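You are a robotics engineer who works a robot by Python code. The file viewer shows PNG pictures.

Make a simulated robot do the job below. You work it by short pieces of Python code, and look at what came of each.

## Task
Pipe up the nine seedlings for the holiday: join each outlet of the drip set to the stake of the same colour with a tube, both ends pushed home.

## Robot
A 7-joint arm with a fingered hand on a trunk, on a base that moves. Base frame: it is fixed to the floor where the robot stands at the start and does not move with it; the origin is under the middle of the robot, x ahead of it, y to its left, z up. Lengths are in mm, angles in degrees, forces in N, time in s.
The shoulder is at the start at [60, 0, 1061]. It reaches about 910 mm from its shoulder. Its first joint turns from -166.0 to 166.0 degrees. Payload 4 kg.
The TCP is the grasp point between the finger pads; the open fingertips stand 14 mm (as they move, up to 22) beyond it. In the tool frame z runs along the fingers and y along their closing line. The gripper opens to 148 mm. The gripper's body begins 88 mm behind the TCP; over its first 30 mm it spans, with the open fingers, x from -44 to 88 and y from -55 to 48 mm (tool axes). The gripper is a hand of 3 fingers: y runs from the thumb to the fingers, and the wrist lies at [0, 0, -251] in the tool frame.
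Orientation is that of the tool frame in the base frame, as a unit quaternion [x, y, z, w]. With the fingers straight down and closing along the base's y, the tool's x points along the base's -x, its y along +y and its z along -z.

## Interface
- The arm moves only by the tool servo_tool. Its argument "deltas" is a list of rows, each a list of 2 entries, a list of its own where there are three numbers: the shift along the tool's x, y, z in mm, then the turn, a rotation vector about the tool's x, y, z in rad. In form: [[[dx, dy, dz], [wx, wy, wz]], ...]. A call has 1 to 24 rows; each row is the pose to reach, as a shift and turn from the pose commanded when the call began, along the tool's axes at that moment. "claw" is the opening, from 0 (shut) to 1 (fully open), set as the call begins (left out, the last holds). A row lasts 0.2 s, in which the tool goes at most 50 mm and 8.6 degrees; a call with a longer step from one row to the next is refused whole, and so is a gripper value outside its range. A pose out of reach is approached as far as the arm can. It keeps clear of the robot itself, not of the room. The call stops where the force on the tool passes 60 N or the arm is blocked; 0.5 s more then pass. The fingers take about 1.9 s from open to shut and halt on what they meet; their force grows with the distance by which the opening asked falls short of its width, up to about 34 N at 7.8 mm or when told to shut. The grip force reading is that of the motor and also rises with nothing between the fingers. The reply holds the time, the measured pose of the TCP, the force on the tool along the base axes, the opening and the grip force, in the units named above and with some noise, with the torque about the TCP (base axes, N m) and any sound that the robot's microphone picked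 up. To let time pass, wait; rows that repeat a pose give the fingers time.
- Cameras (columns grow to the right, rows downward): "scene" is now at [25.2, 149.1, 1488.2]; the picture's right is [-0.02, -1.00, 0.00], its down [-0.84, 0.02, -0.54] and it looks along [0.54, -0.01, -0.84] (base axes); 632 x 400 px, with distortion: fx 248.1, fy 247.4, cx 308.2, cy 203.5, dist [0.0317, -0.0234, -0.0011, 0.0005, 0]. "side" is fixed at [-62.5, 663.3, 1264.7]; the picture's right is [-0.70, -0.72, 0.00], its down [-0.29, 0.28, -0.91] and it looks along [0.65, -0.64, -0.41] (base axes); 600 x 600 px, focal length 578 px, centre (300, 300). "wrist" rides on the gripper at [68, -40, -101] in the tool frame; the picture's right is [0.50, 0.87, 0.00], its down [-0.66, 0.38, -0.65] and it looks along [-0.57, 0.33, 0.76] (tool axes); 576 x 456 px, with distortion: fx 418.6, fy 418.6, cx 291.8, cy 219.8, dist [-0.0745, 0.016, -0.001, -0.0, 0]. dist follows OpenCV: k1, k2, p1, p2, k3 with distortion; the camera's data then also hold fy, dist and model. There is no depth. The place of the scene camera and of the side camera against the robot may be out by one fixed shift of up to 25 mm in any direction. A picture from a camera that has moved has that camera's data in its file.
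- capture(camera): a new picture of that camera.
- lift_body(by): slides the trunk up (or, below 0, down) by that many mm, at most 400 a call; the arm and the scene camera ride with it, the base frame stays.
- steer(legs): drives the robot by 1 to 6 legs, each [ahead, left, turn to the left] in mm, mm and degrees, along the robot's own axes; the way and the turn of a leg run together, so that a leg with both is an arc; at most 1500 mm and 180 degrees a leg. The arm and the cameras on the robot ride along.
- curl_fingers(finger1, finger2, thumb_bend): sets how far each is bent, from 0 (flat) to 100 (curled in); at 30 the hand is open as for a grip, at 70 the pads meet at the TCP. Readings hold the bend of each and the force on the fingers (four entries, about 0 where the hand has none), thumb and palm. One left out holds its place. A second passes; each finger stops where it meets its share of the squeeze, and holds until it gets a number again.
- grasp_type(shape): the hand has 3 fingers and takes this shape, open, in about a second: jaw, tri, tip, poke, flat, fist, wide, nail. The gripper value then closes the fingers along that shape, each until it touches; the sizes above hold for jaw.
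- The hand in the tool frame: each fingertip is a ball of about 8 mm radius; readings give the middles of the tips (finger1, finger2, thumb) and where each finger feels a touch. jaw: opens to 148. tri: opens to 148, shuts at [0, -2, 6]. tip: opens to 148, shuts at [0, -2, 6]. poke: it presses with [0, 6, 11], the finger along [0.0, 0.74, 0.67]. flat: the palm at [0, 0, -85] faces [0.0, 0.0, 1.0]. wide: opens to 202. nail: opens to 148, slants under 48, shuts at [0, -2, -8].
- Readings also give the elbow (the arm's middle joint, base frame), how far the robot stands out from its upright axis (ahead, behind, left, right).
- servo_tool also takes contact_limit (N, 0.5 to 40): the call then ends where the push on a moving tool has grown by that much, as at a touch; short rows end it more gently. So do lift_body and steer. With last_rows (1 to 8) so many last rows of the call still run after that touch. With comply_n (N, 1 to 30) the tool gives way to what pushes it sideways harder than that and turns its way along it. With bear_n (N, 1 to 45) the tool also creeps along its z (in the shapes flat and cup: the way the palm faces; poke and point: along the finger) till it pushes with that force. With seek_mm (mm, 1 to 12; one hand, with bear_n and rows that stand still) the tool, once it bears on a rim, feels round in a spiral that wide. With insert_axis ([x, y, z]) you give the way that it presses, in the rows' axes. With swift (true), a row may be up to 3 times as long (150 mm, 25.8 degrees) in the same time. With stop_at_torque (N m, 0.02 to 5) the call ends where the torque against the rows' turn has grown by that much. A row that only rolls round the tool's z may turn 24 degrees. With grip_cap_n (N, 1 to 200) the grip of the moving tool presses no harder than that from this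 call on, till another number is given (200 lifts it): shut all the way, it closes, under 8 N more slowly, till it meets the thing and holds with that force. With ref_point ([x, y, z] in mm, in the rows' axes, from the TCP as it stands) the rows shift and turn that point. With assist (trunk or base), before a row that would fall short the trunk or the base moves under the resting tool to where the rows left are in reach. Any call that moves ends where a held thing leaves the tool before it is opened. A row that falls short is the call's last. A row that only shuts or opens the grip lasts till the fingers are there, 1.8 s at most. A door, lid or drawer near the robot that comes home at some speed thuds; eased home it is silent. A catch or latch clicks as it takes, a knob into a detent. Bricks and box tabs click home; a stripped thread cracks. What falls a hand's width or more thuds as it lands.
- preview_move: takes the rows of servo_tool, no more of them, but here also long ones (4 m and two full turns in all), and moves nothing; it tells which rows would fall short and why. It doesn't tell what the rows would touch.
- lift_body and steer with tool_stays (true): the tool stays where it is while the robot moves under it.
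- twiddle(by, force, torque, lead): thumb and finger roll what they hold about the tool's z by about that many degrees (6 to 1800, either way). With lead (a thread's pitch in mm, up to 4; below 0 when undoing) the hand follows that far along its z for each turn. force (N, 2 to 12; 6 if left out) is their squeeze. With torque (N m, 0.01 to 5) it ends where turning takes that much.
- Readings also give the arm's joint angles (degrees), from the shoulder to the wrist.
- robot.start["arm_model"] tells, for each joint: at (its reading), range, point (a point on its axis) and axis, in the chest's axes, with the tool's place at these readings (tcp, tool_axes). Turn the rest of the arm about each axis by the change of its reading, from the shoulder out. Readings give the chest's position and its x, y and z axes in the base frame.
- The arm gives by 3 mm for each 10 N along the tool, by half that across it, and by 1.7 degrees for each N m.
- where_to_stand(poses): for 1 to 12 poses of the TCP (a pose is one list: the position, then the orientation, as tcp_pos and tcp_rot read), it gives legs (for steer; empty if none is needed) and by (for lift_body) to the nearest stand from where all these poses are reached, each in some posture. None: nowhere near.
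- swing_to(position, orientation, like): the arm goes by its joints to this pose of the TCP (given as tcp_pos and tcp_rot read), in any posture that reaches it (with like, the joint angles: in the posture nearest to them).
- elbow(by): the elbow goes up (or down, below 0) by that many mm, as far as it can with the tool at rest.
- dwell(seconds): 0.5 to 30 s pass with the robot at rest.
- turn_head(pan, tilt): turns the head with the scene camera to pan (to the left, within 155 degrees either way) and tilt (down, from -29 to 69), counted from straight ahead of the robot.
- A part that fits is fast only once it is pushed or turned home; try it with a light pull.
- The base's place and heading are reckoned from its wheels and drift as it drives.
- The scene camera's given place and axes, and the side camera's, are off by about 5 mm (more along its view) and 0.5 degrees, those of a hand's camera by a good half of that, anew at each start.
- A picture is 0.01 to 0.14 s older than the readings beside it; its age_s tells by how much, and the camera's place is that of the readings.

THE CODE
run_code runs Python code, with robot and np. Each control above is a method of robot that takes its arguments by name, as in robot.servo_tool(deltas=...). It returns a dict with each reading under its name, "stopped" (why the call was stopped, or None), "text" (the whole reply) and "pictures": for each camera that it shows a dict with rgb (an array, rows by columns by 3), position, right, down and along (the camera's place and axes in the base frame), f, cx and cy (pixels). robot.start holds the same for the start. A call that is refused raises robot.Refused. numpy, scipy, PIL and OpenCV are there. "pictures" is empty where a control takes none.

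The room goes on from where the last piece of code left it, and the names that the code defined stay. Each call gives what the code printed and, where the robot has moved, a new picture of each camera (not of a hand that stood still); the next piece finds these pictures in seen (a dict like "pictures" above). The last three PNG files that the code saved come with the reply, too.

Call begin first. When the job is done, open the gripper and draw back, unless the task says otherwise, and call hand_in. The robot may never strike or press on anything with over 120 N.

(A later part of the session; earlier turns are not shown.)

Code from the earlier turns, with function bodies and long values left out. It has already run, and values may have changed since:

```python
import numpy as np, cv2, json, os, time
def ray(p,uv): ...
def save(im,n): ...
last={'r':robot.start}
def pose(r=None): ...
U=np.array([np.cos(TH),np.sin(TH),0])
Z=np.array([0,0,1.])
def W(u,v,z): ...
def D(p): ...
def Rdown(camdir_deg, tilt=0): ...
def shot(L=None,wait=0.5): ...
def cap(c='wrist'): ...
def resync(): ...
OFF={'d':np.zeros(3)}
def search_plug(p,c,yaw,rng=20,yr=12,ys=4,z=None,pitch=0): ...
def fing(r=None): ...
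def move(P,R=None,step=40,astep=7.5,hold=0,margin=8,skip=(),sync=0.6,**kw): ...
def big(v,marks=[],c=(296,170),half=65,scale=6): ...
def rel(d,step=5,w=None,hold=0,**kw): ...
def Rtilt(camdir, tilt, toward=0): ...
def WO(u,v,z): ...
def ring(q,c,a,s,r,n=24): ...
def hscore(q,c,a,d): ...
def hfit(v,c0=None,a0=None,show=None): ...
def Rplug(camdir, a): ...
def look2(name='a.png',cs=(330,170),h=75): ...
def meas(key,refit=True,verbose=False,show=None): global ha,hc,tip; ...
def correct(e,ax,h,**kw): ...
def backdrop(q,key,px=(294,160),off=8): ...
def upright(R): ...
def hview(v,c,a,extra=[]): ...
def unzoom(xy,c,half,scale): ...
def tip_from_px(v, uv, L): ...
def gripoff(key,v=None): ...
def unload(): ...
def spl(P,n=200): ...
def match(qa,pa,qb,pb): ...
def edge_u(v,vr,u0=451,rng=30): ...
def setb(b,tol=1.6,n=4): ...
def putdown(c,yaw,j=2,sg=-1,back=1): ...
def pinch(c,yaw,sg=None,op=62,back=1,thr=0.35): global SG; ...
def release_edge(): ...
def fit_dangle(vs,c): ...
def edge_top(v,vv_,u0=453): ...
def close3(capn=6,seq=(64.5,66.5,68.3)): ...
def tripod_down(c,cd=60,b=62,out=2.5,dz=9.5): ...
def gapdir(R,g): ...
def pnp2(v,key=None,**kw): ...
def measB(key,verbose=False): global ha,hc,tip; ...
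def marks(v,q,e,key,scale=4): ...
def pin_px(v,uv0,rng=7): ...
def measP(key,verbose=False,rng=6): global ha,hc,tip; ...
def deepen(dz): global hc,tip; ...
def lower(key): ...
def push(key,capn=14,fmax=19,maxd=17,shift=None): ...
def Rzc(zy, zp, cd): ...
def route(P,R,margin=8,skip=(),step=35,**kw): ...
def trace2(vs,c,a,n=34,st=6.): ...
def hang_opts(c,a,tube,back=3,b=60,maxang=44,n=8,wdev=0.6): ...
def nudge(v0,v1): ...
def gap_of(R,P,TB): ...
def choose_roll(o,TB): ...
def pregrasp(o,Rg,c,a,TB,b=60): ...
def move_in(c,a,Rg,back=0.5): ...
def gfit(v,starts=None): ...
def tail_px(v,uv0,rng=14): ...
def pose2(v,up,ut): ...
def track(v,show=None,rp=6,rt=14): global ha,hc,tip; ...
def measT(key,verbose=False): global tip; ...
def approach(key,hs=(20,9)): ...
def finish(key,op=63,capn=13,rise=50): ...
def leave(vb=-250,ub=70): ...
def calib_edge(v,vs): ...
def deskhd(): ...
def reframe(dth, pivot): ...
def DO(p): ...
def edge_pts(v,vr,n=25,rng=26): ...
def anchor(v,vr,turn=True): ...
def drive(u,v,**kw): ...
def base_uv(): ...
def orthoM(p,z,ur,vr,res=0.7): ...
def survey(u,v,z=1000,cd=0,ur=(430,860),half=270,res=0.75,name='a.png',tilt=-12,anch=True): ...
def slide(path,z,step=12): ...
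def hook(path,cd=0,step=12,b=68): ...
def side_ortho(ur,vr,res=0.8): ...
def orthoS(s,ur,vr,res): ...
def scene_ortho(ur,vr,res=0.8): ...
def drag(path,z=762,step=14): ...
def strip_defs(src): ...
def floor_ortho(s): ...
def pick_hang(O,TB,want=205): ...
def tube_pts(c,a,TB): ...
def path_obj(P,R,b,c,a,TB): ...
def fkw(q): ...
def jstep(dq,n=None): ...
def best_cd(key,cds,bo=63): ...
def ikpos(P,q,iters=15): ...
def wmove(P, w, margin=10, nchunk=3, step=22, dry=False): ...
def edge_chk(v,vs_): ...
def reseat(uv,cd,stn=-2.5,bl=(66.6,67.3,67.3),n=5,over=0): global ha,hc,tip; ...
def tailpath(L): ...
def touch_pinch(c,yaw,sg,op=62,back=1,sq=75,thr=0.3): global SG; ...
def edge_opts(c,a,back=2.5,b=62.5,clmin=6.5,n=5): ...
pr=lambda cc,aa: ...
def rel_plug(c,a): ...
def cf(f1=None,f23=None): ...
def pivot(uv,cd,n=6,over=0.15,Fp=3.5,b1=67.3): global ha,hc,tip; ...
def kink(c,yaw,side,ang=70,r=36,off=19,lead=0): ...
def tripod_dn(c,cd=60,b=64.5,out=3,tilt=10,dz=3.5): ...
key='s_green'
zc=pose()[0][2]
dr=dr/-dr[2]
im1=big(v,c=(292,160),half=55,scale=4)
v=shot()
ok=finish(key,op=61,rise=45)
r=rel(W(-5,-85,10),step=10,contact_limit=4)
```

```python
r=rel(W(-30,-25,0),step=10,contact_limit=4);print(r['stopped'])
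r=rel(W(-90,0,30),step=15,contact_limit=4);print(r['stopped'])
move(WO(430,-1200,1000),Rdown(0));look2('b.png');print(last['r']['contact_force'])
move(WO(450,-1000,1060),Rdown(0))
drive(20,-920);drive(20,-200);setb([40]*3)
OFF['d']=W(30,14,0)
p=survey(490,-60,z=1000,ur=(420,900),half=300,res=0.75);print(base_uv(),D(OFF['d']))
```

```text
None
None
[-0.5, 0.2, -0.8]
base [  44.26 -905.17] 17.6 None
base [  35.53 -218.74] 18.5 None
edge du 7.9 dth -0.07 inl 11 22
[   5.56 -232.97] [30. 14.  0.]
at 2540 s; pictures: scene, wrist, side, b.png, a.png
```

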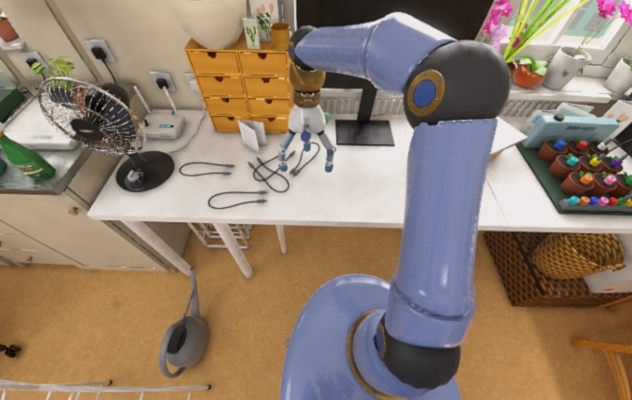

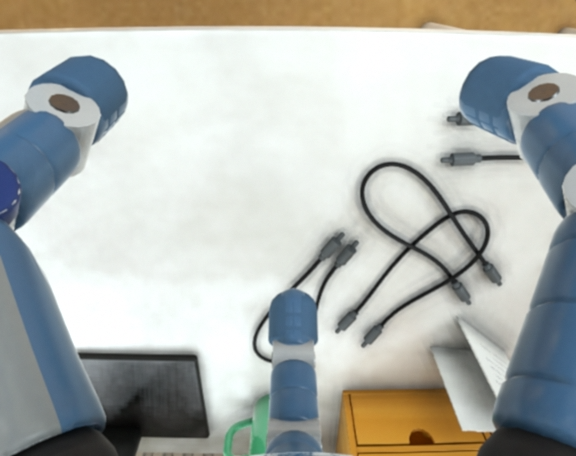

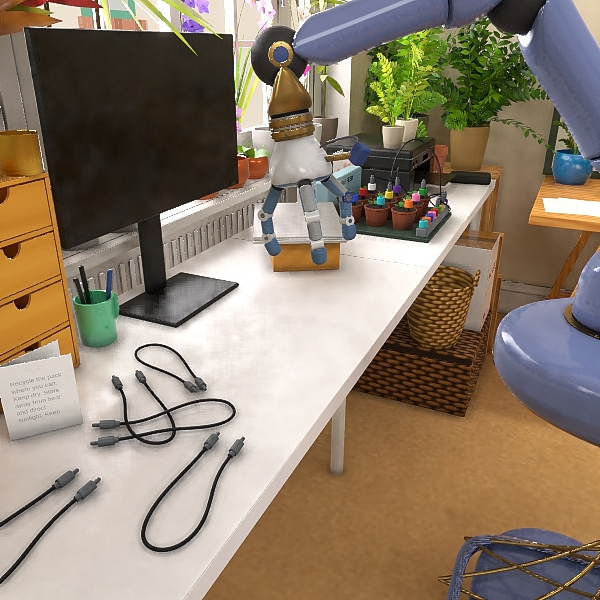

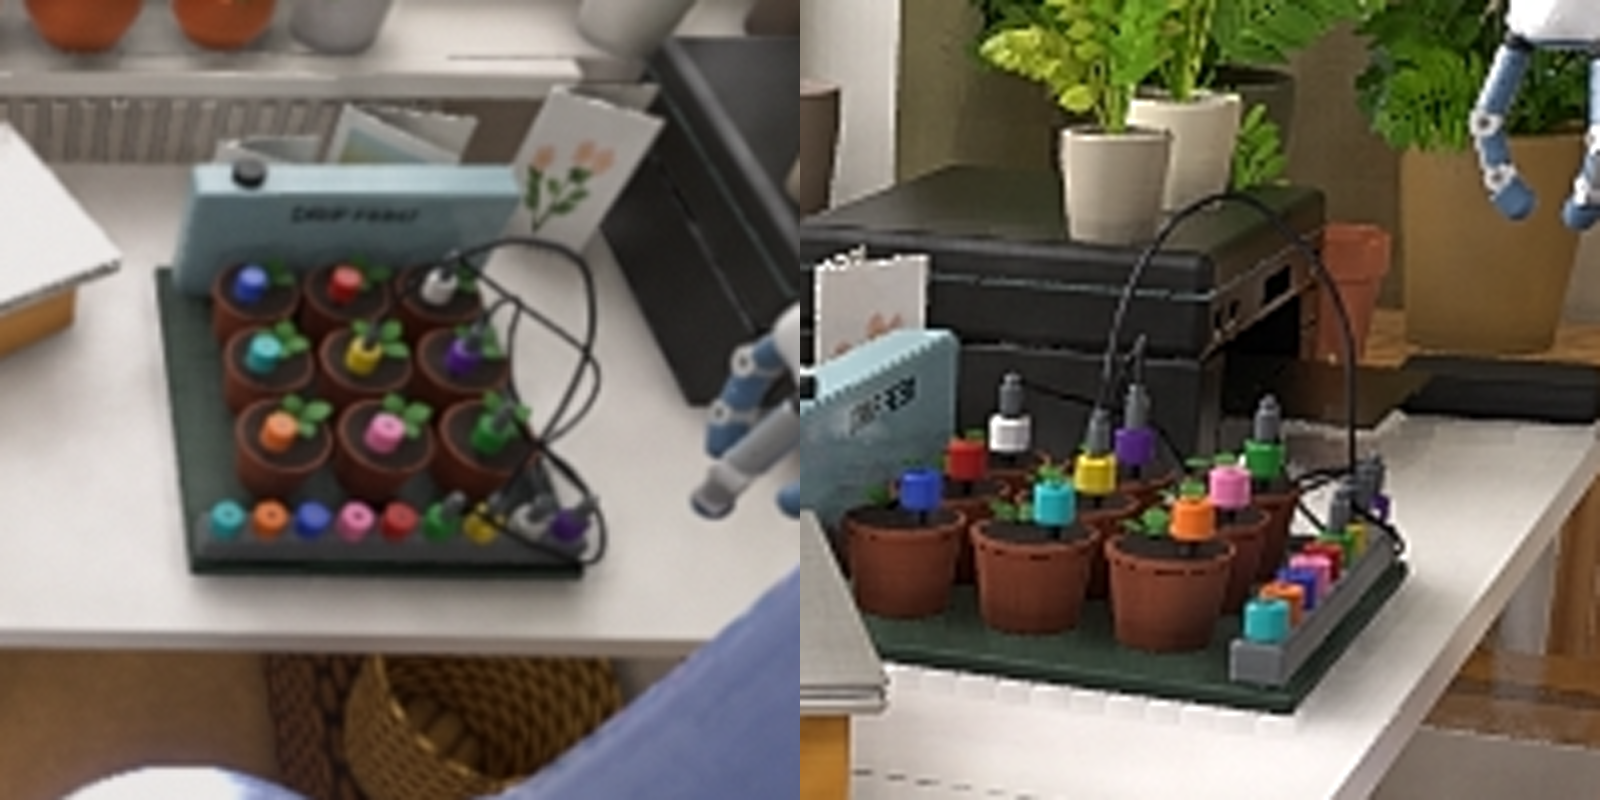

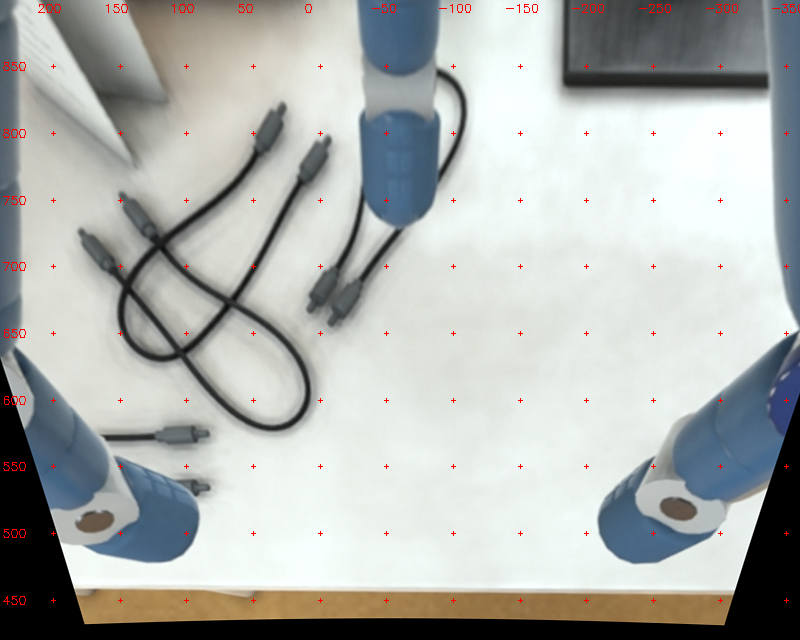

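```python
OFF['d']=OFF['d']+U*7
p=survey(490,-130,z=940,ur=(420,900),half=260,res=0.65);print(D(OFF['d']),base_uv())
```

```text
edge du 0.8 dth -0.59 inl 14 14
[39.16 19.06  0.  ] [  -1.33 -237.64]
at 2541 s; pictures: scene, wrist, side, a.png
```

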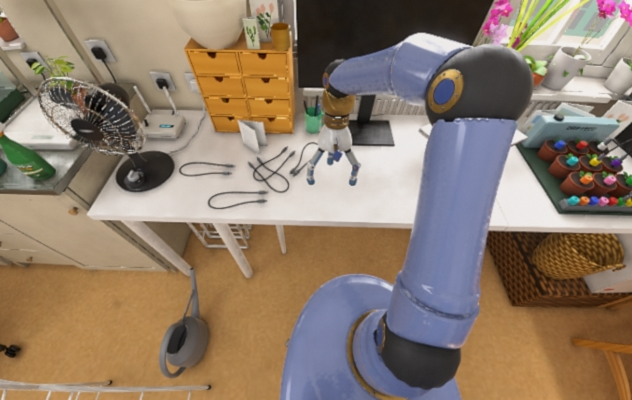

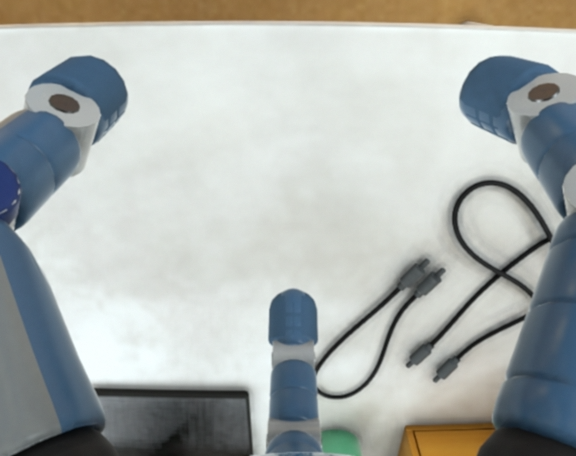

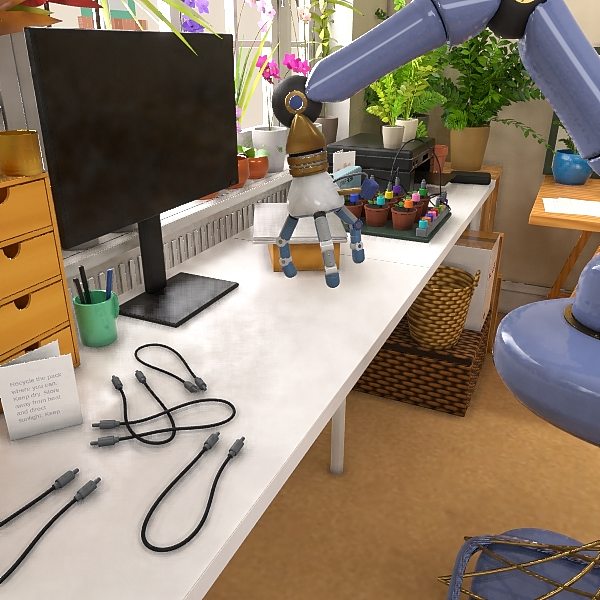

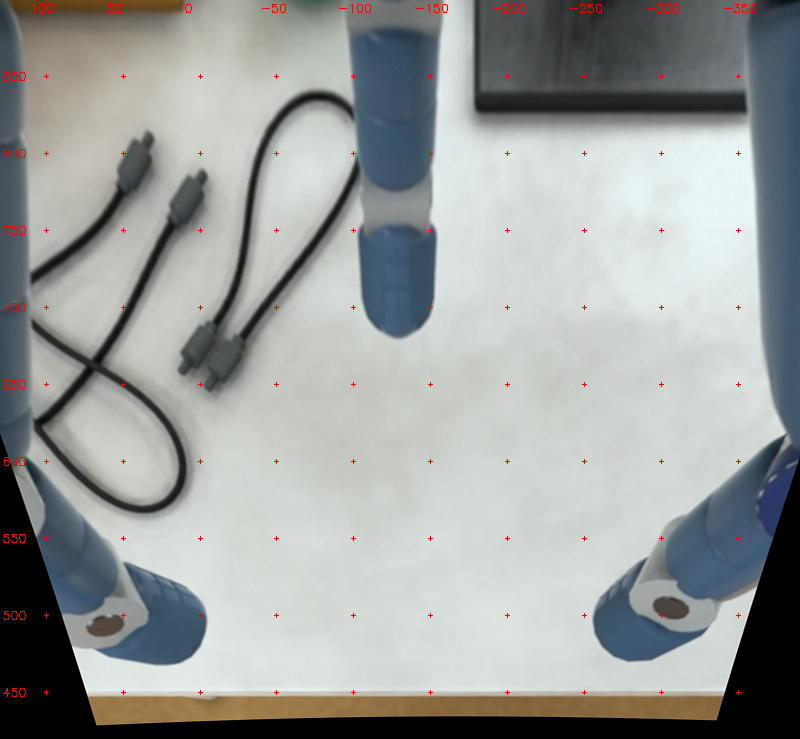

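```python
hook([(785,-66),(730,-45),(700,-62),(668,-125)],cd=0,step=10)
setb([40]*3);p=survey(490,-170,z=940,ur=(420,900),half=260,res=0.65)
```

```text
>> ['out of reach, approached as far as the arm can: row 7 (row 7: the arm is stretched; short by 39.0 mm and 1.0 degrees)']
  move: stopped None err 111.9 4.0
[-9.4, 79.2, 21.9, 14.7, -20.6, 91.0, -44.7]
Traceback (most recent call last):
  File "code323", line 1, in <module>
    hook([(785,-66),(730,-45),(700,-62),(668,-125)],cd=0,step=10)
    ~~~~^^^^^^^^^^^^^^^^^^^^^^^^^^^^^^^^^^^^^^^^^^^^^^^^^^^^^^^^^
  File "code180", line 16, in hook
    move(WO(p0[0],p0[1],800),R);precise(WO(p0[0],p0[1],762),R,skip=['desk'])
    ~~~~^^^^^^^^^^^^^^^^^^^^^^^
  File "code51", line 42, in move
    if r['stopped'] or e>15 or ea>5: print(r['joint angles']);raise Stop('move failed')
                                                              ^^^^^^^^^^^^^^^^^^^^^^^^^
Stop: move failed
at 2547 s; pictures: scene, wrist, side
```

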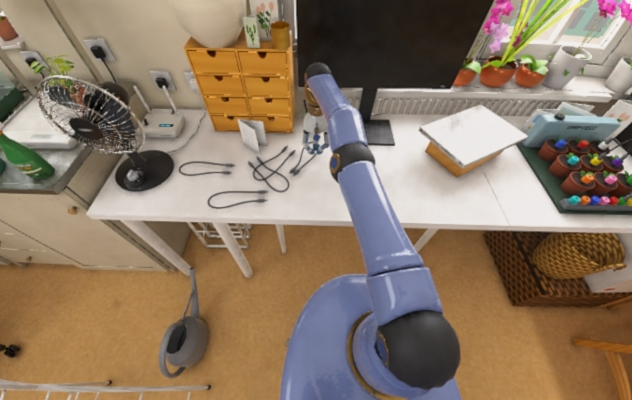

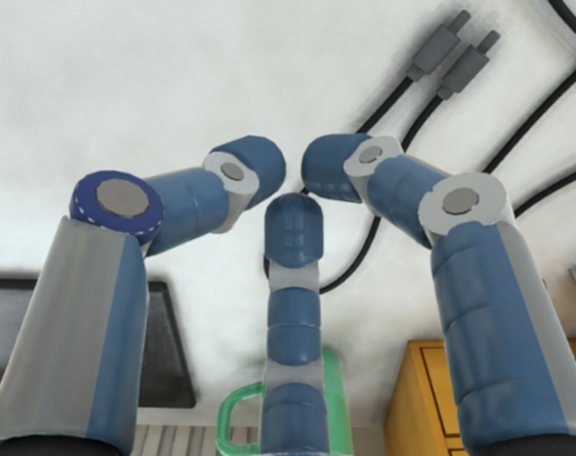

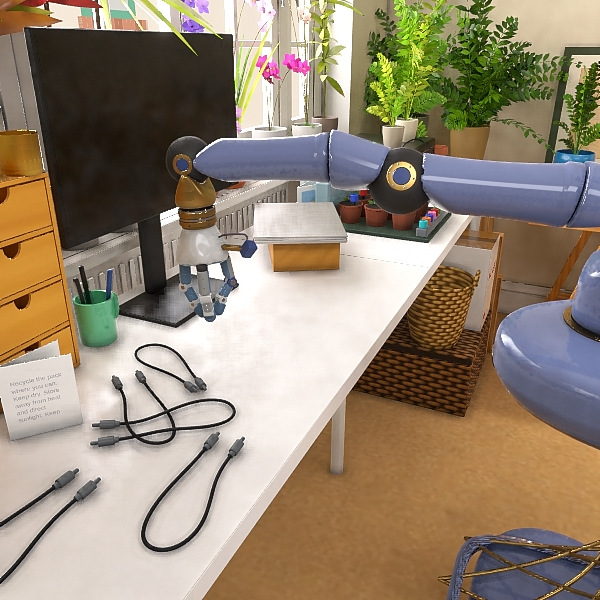

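```python
resync();move(WO(520,-130,940),Rtilt(0,-12));drive(115,-190);setb([40]*3)
p=survey(490,-130,z=940,ur=(420,900),half=260,res=0.65);print(D(OFF['d']),base_uv(),last['r']['joint angles'])
```

```text
base [ 145.68 -171.87] 17.7 None
edge du -2.9 dth 0.2 inl 11 14
[35.8  17.39  0.  ] [ 109.07 -189.79] [20.3, 15.4, 33.2, 118.5, -6.6, 60.5, -43.5]
at 2556 s; pictures: scene, wrist, side, a.png
```

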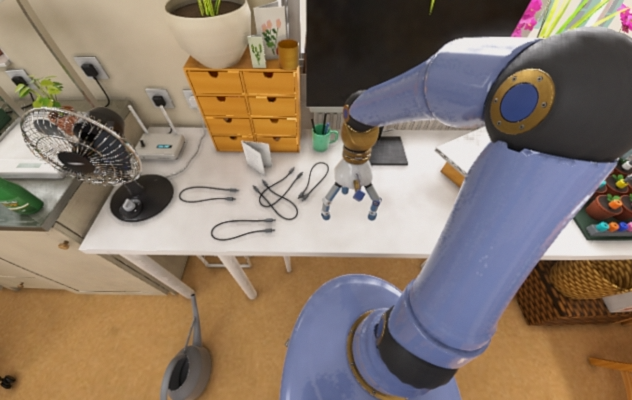

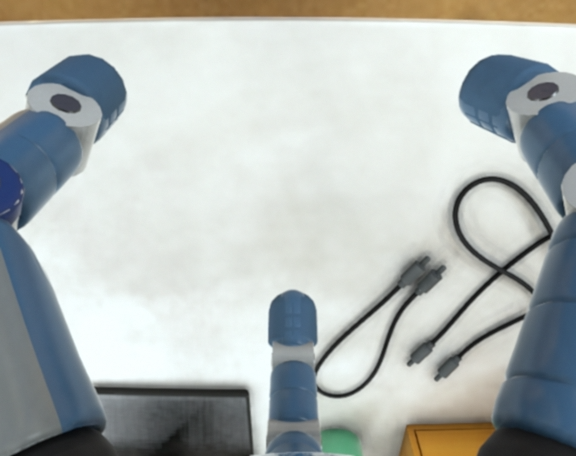

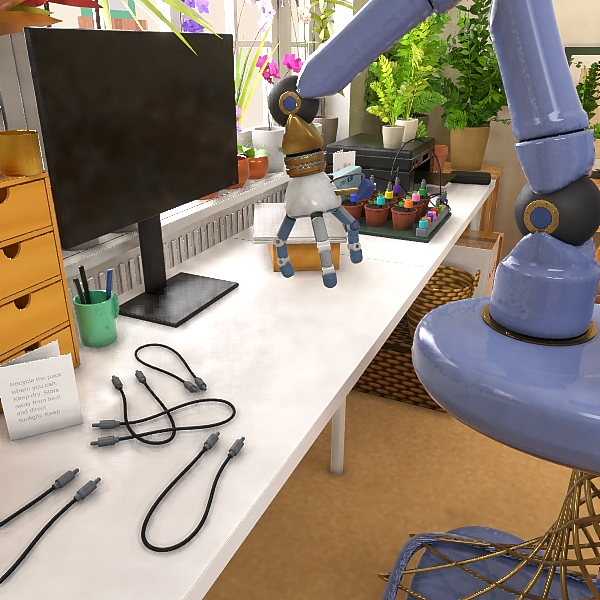

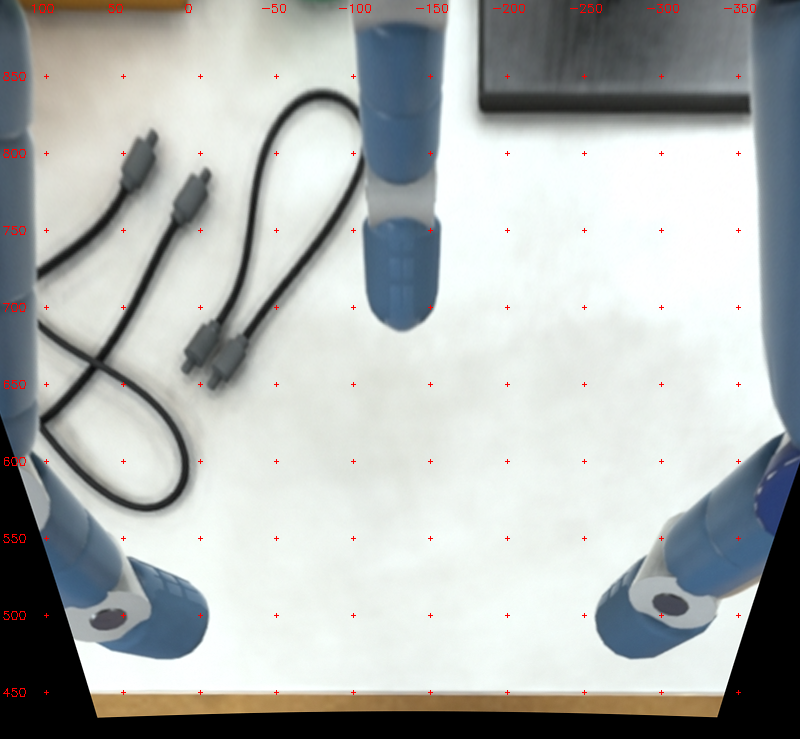

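```python
hook([(780,-67),(730,-47),(700,-64),(668,-127)],cd=0,step=10)
setb([40]*3);p=survey(490,-190,z=940,ur=(420,900),half=260,res=0.65)
```

```text
touch z 750.3
edge du 0.3 dth -0.19 inl 14 14
at 2577 s; pictures: scene, wrist, side, a.png
```

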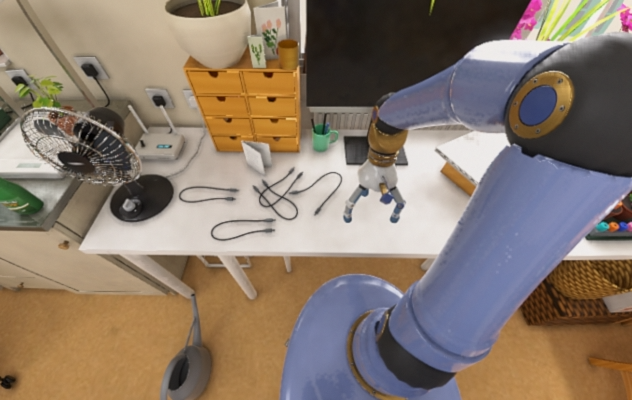

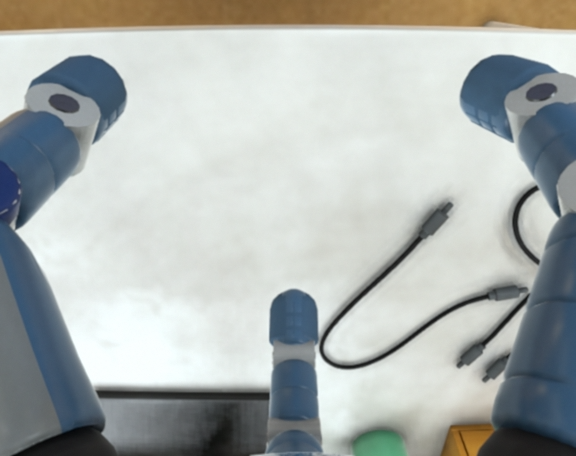

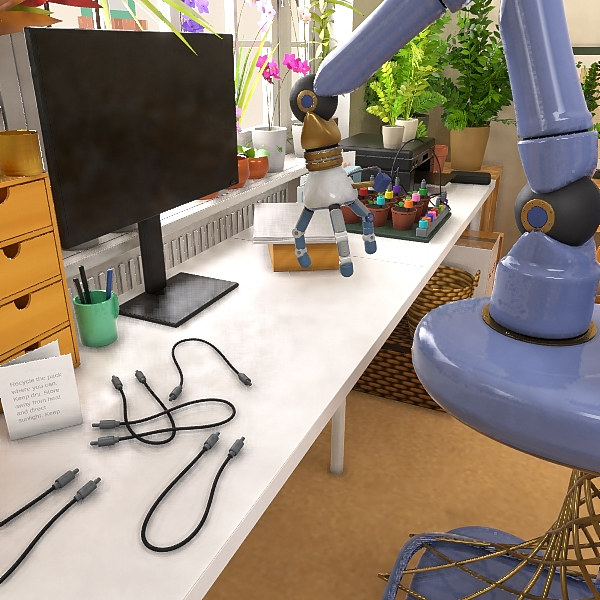

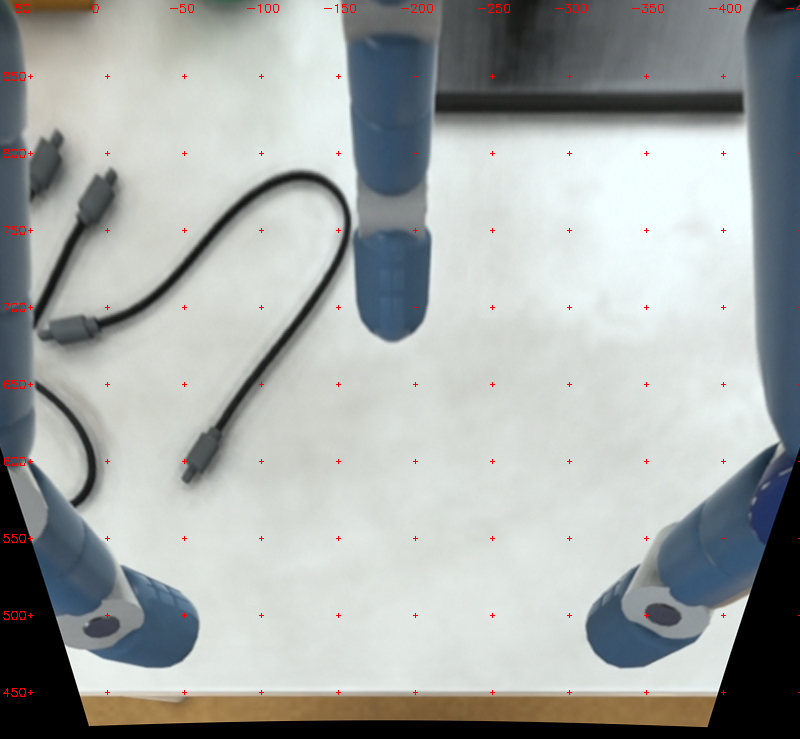

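```python
def kink2(c,yaw,side,back=32,stroke=48,start=30,dirang=None):
    # push the tube behind the plug toward yaw+side*90
    d=np.array([np.cos(np.radians(yaw)),np.sin(np.radians(yaw))]);t=DO(c)[:2]-(17.5+back)*d;ang=yaw+side*90 if dirang is None else dirang
    n=np.array([np.cos(np.radians(ang)),np.sin(np.radians(ang))]);path=[t-start*n,t-18*n,t+(stroke-18)*n];print(np.round(path))
    cd=min([(ang+k*120+180)%360-180 for k in range(3)],key=abs);hook(path,cd=cd,step=10)
f=search_plug(p,WO(604,-62,741),148,rng=14,yr=12);print(DO(f[0]),f[1:])
kink2(f[0],f[1],-1,stroke=55)
setb([40]*3);p=survey(490,-170,z=940,ur=(420,900),half=260,res=0.65)
```

```text
[603.81 -62.65 741.  ] (np.float64(147.40963555792428), np.float64(0.0), np.float64(0.7600191235542297))
[[ 629. -115.]
 [ 636. -104.]
 [ 665.  -58.]]
touch z 749.9
edge du 0.1 dth -0.05 inl 15 15
at 2597 s; pictures: scene, wrist, side, a.png
```

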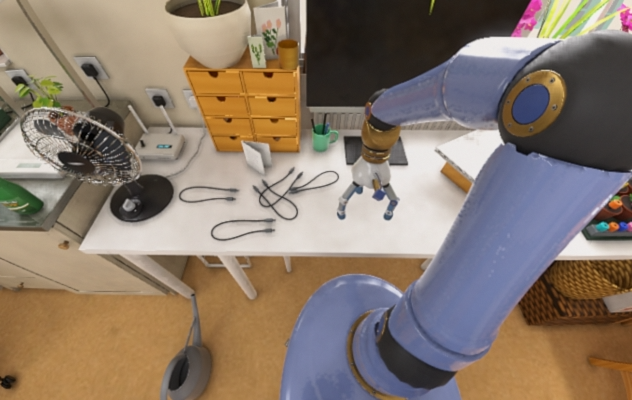

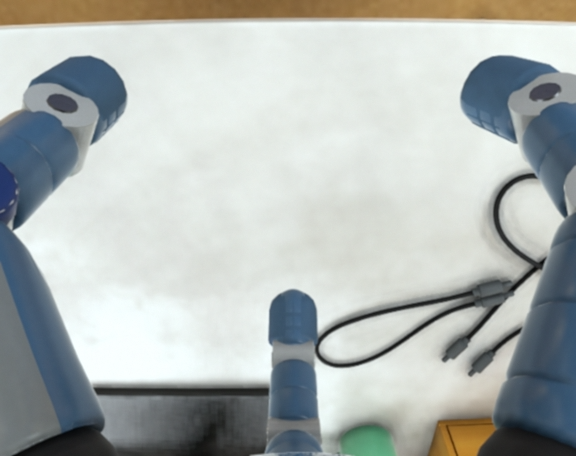

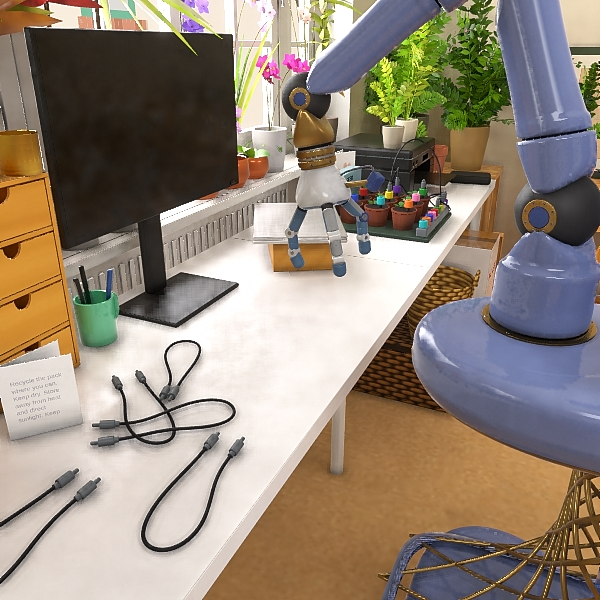

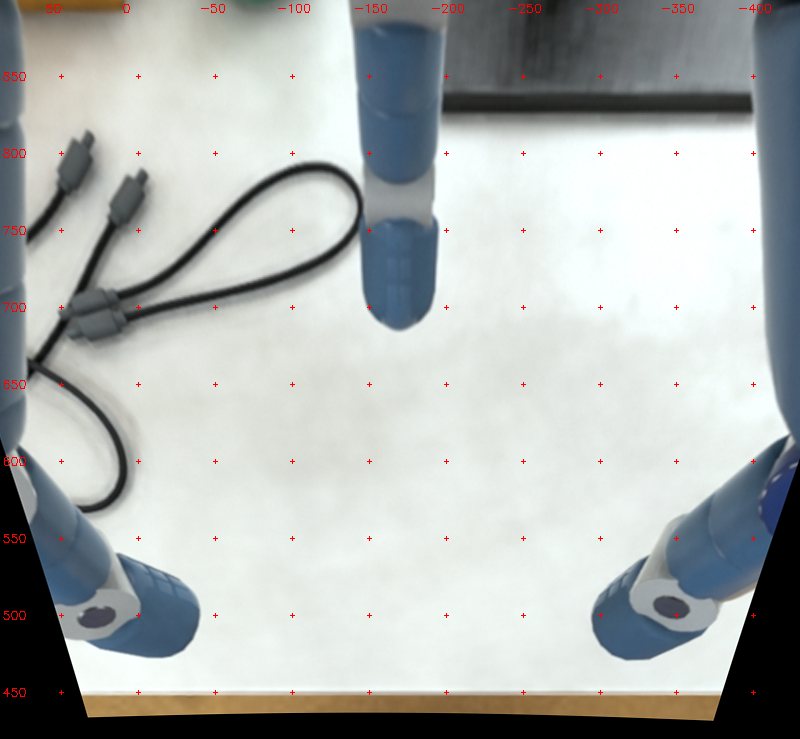

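```python
hook([(755,-100),(700,-125),(640,-115),(595,-85)],cd=0,step=12)
setb([40]*3);p=survey(490,-170,z=940,ur=(420,900),half=260,res=0.65)
```

```text
touch z 749.9
edge du 0.3 dth 0.07 inl 14 15
at 2617 s; pictures: scene, wrist, side, a.png
```

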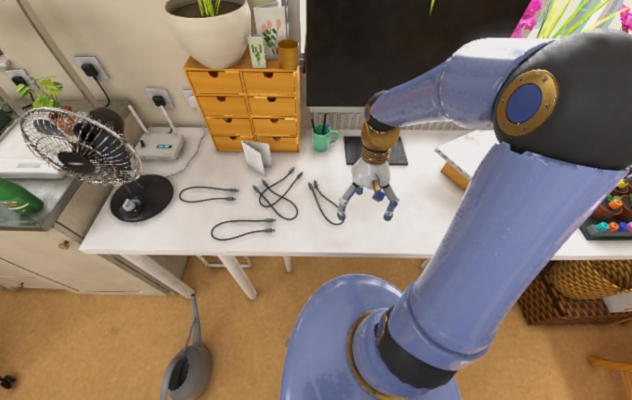

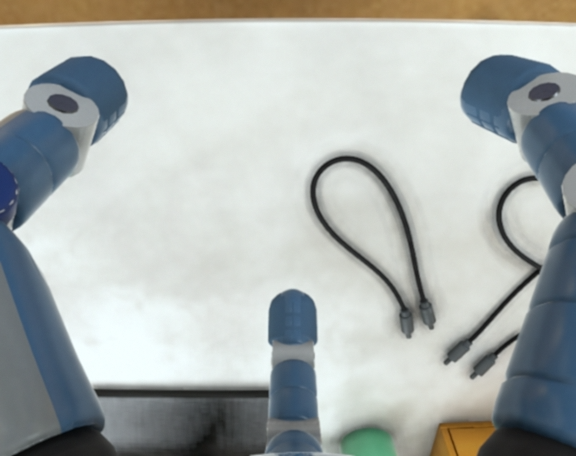

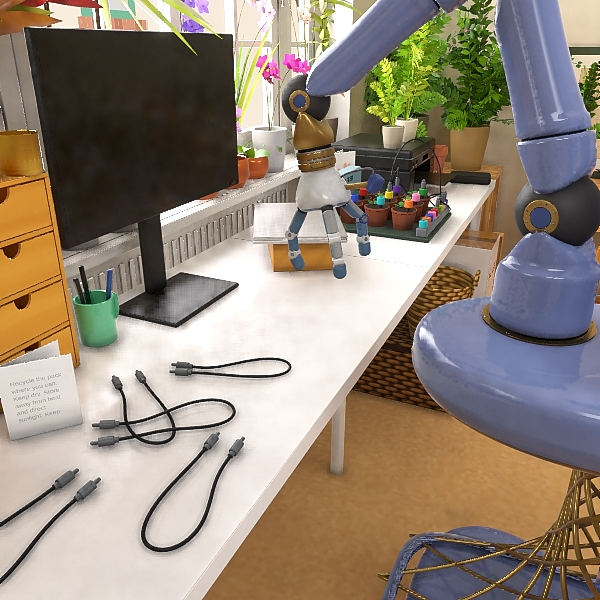

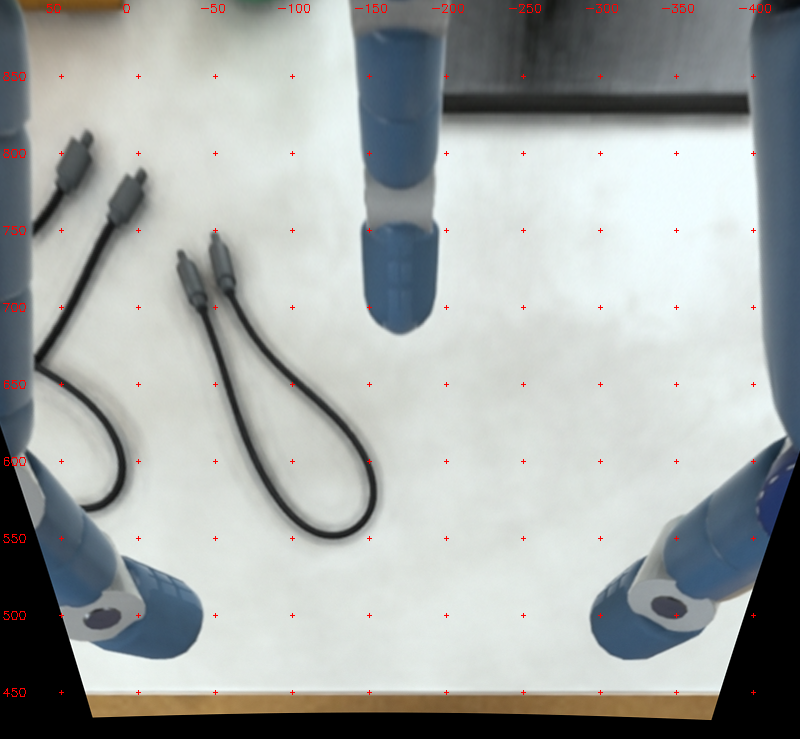

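```python
def arc(c0,r,a0,a1,n=6): return [(c0[0]+r*np.cos(np.radians(a)),c0[1]+r*np.sin(np.radians(a))) for a in np.linspace(a0,a1,n)]
hook(arc((703,-46),125,181,235),cd=0,step=6)
setb([40]*3);p=survey(490,-120,z=940,ur=(420,900),half=260,res=0.65)
```

```text
touch z 748.7
edge du -0.2 dth -0.18 inl 13 14
at 2640 s; pictures: scene, wrist, side, a.png
```

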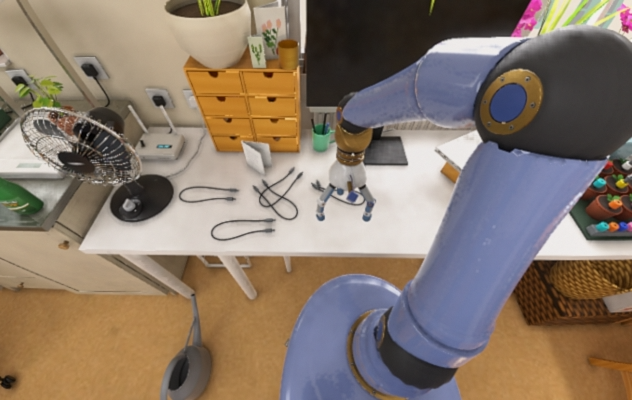

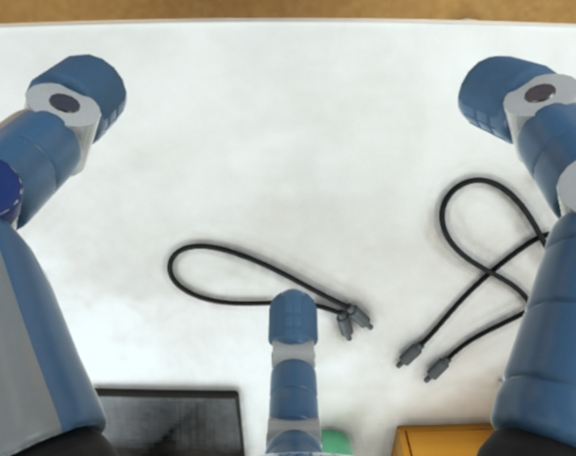

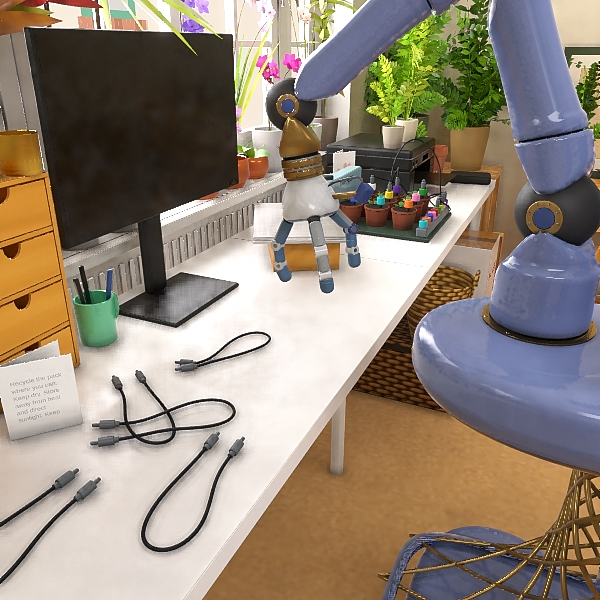

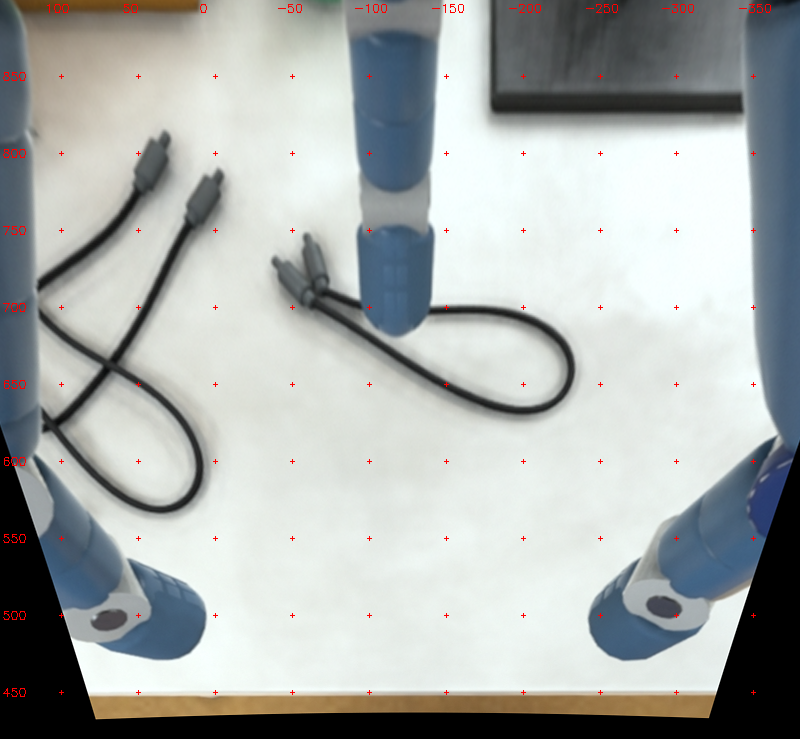

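```python
hook([(667,-178),(672,-135),(660,-108),(605,-95)],cd=60,step=8)
setb([40]*3);p=survey(490,-200,z=940,ur=(420,900),half=260,res=0.65)
```

```text
touch z 749.9
edge du 0.3 dth 0.12 inl 15 15
at 2663 s; pictures: scene, wrist, side, a.png
```

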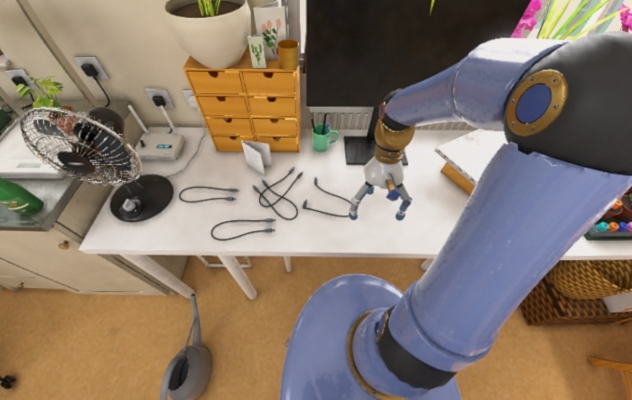

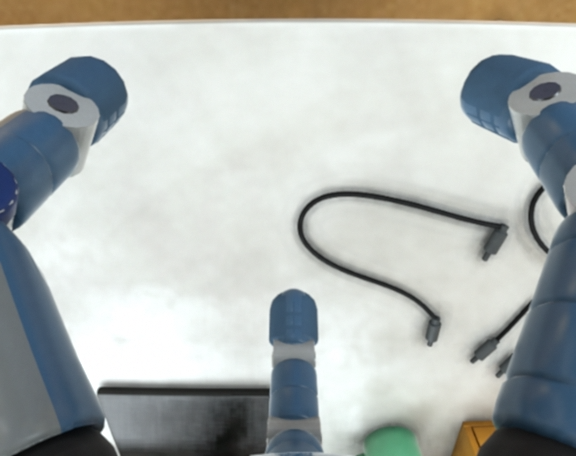

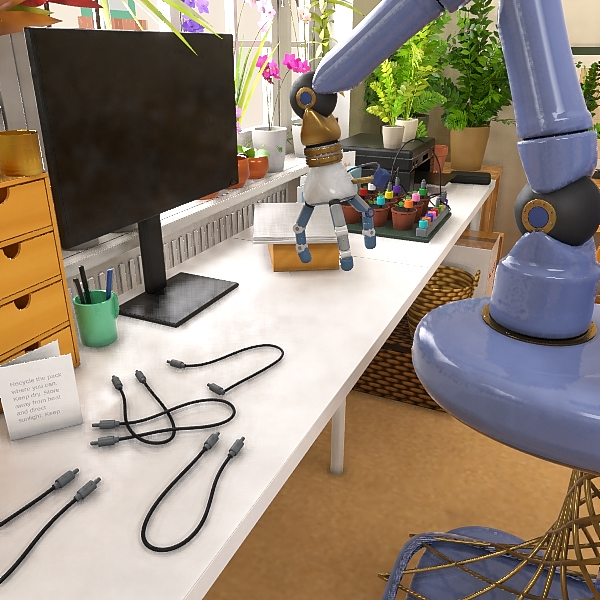

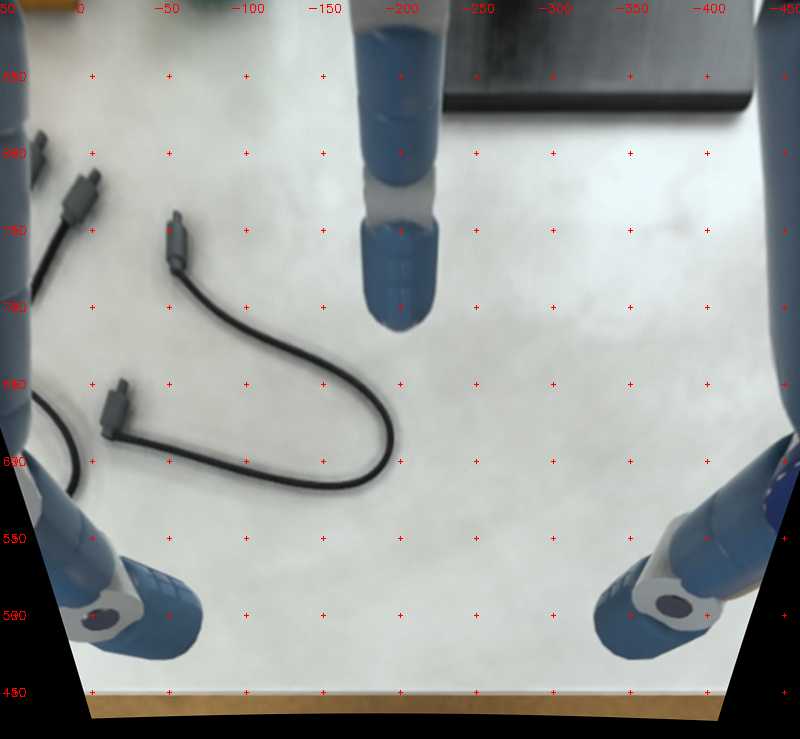

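```python
f=search_plug(p,WO(633,-15,741),-17,rng=14,yr=12);print(DO(f[0]),f[1:])
c_,y_,R_=pinch(f[0],f[1],sg=-1,op=63,back=0)
drag(tailpath([(600,-14,-12),(545,-40,15),(490,-95,45)]),z=760)
fing();save(side_ortho((400,850),(-350,100),0.7),'b.png')
```

```text
[630.31 -16.37 741.  ] (np.float64(-16.286497683701526), np.float64(0.0), np.float64(0.7313306927680969))
plug [668.71   3.99 741.  ] [-16.71   0.     0.5 ] shift [1.34 0.99 0.  ]
touch dz 0.6
  bend [68.0, 66.0, 100.0] tips [[10.6, 4.2, 5.8], [-13.9, 5.5, 6.6], [-0.6, 28.3, -37.7]] touch [[4.2, 4.7, 8.1], [-8.2, 5.2, 7.8], None] ff [3.9, 3.8, 0.0, 0.1, 0.1, 0.0] F [-0.1, 0.2, 0.2] gf 4.4
  bend [68.0, 66.0, 100.0] tips [[10.6, 4.2, 5.8], [-13.9, 5.5, 6.6], [-0.6, 28.3, -37.7]] touch [[5.2, 4.1, 7.3], [-8.4, 5.1, 7.4], None] ff [3.7, 3.6, 0.0, 0.0, 0.0, 0.1] F [0.8, -0.4, 0.7] gf 3.2
at 2686 s; pictures: scene, wrist, side, a.png, b.png
```

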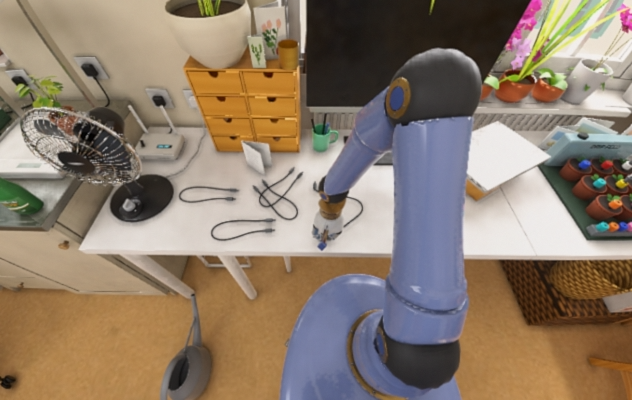

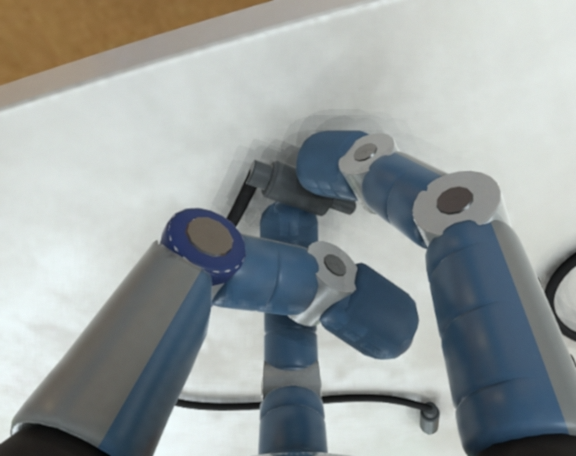

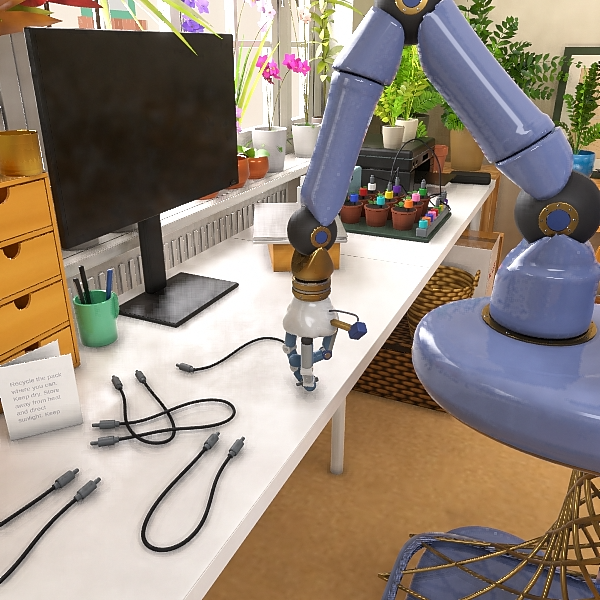

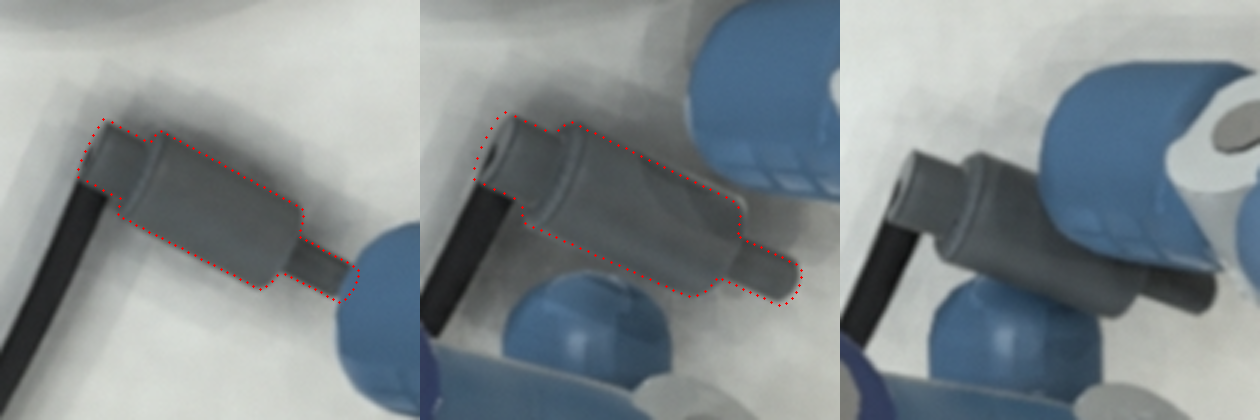

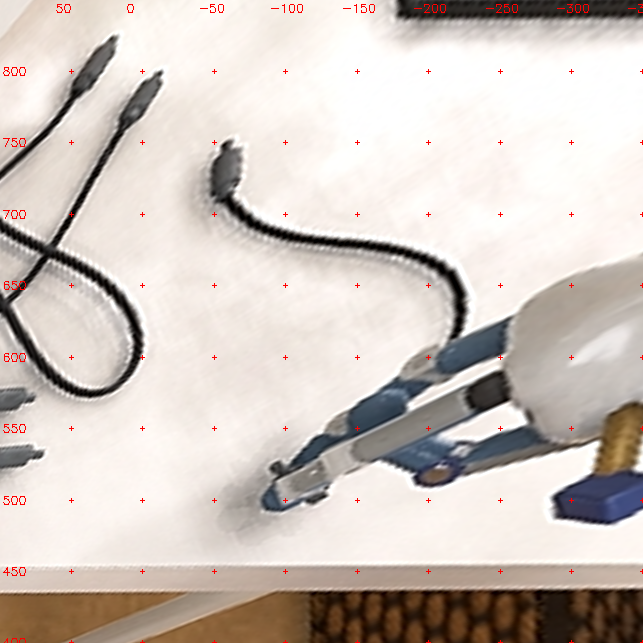

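```python
drag(tailpath([(450,-140,58),(419,-170,68)]),z=757)
fing();im1=cap()['rgb']
release_edge()
move(WO(400,-165,850),Rtilt(0,-10));v1=shot();anchor(v1,(-290,-40),turn=False)
save(np.hstack([im1,v1['rgb']]),'b.png')
```

```text
bend [68.0, 66.0, 100.0] tips [[10.6, 4.2, 5.8], [-13.9, 5.5, 6.6], [-0.6, 28.3, -37.7]] touch [[5.7, 4.9, 7.9], [-8.1, 6.2, 8.8], None] ff [3.6, 3.5, 0.0, 0.0, 0.0, 0.0] F [-0.3, 0.8, 0.3] gf 3.7
  >> ['out of reach, approached as far as the arm can: row 2 (row 2: joint 4 at its end (1 is at the shoulder); short by 9.0 mm and 0.0 degrees)']
edge du -1.8 dth 0.05 inl 11 12
at 2701 s; pictures: scene, wrist, side, b.png
```

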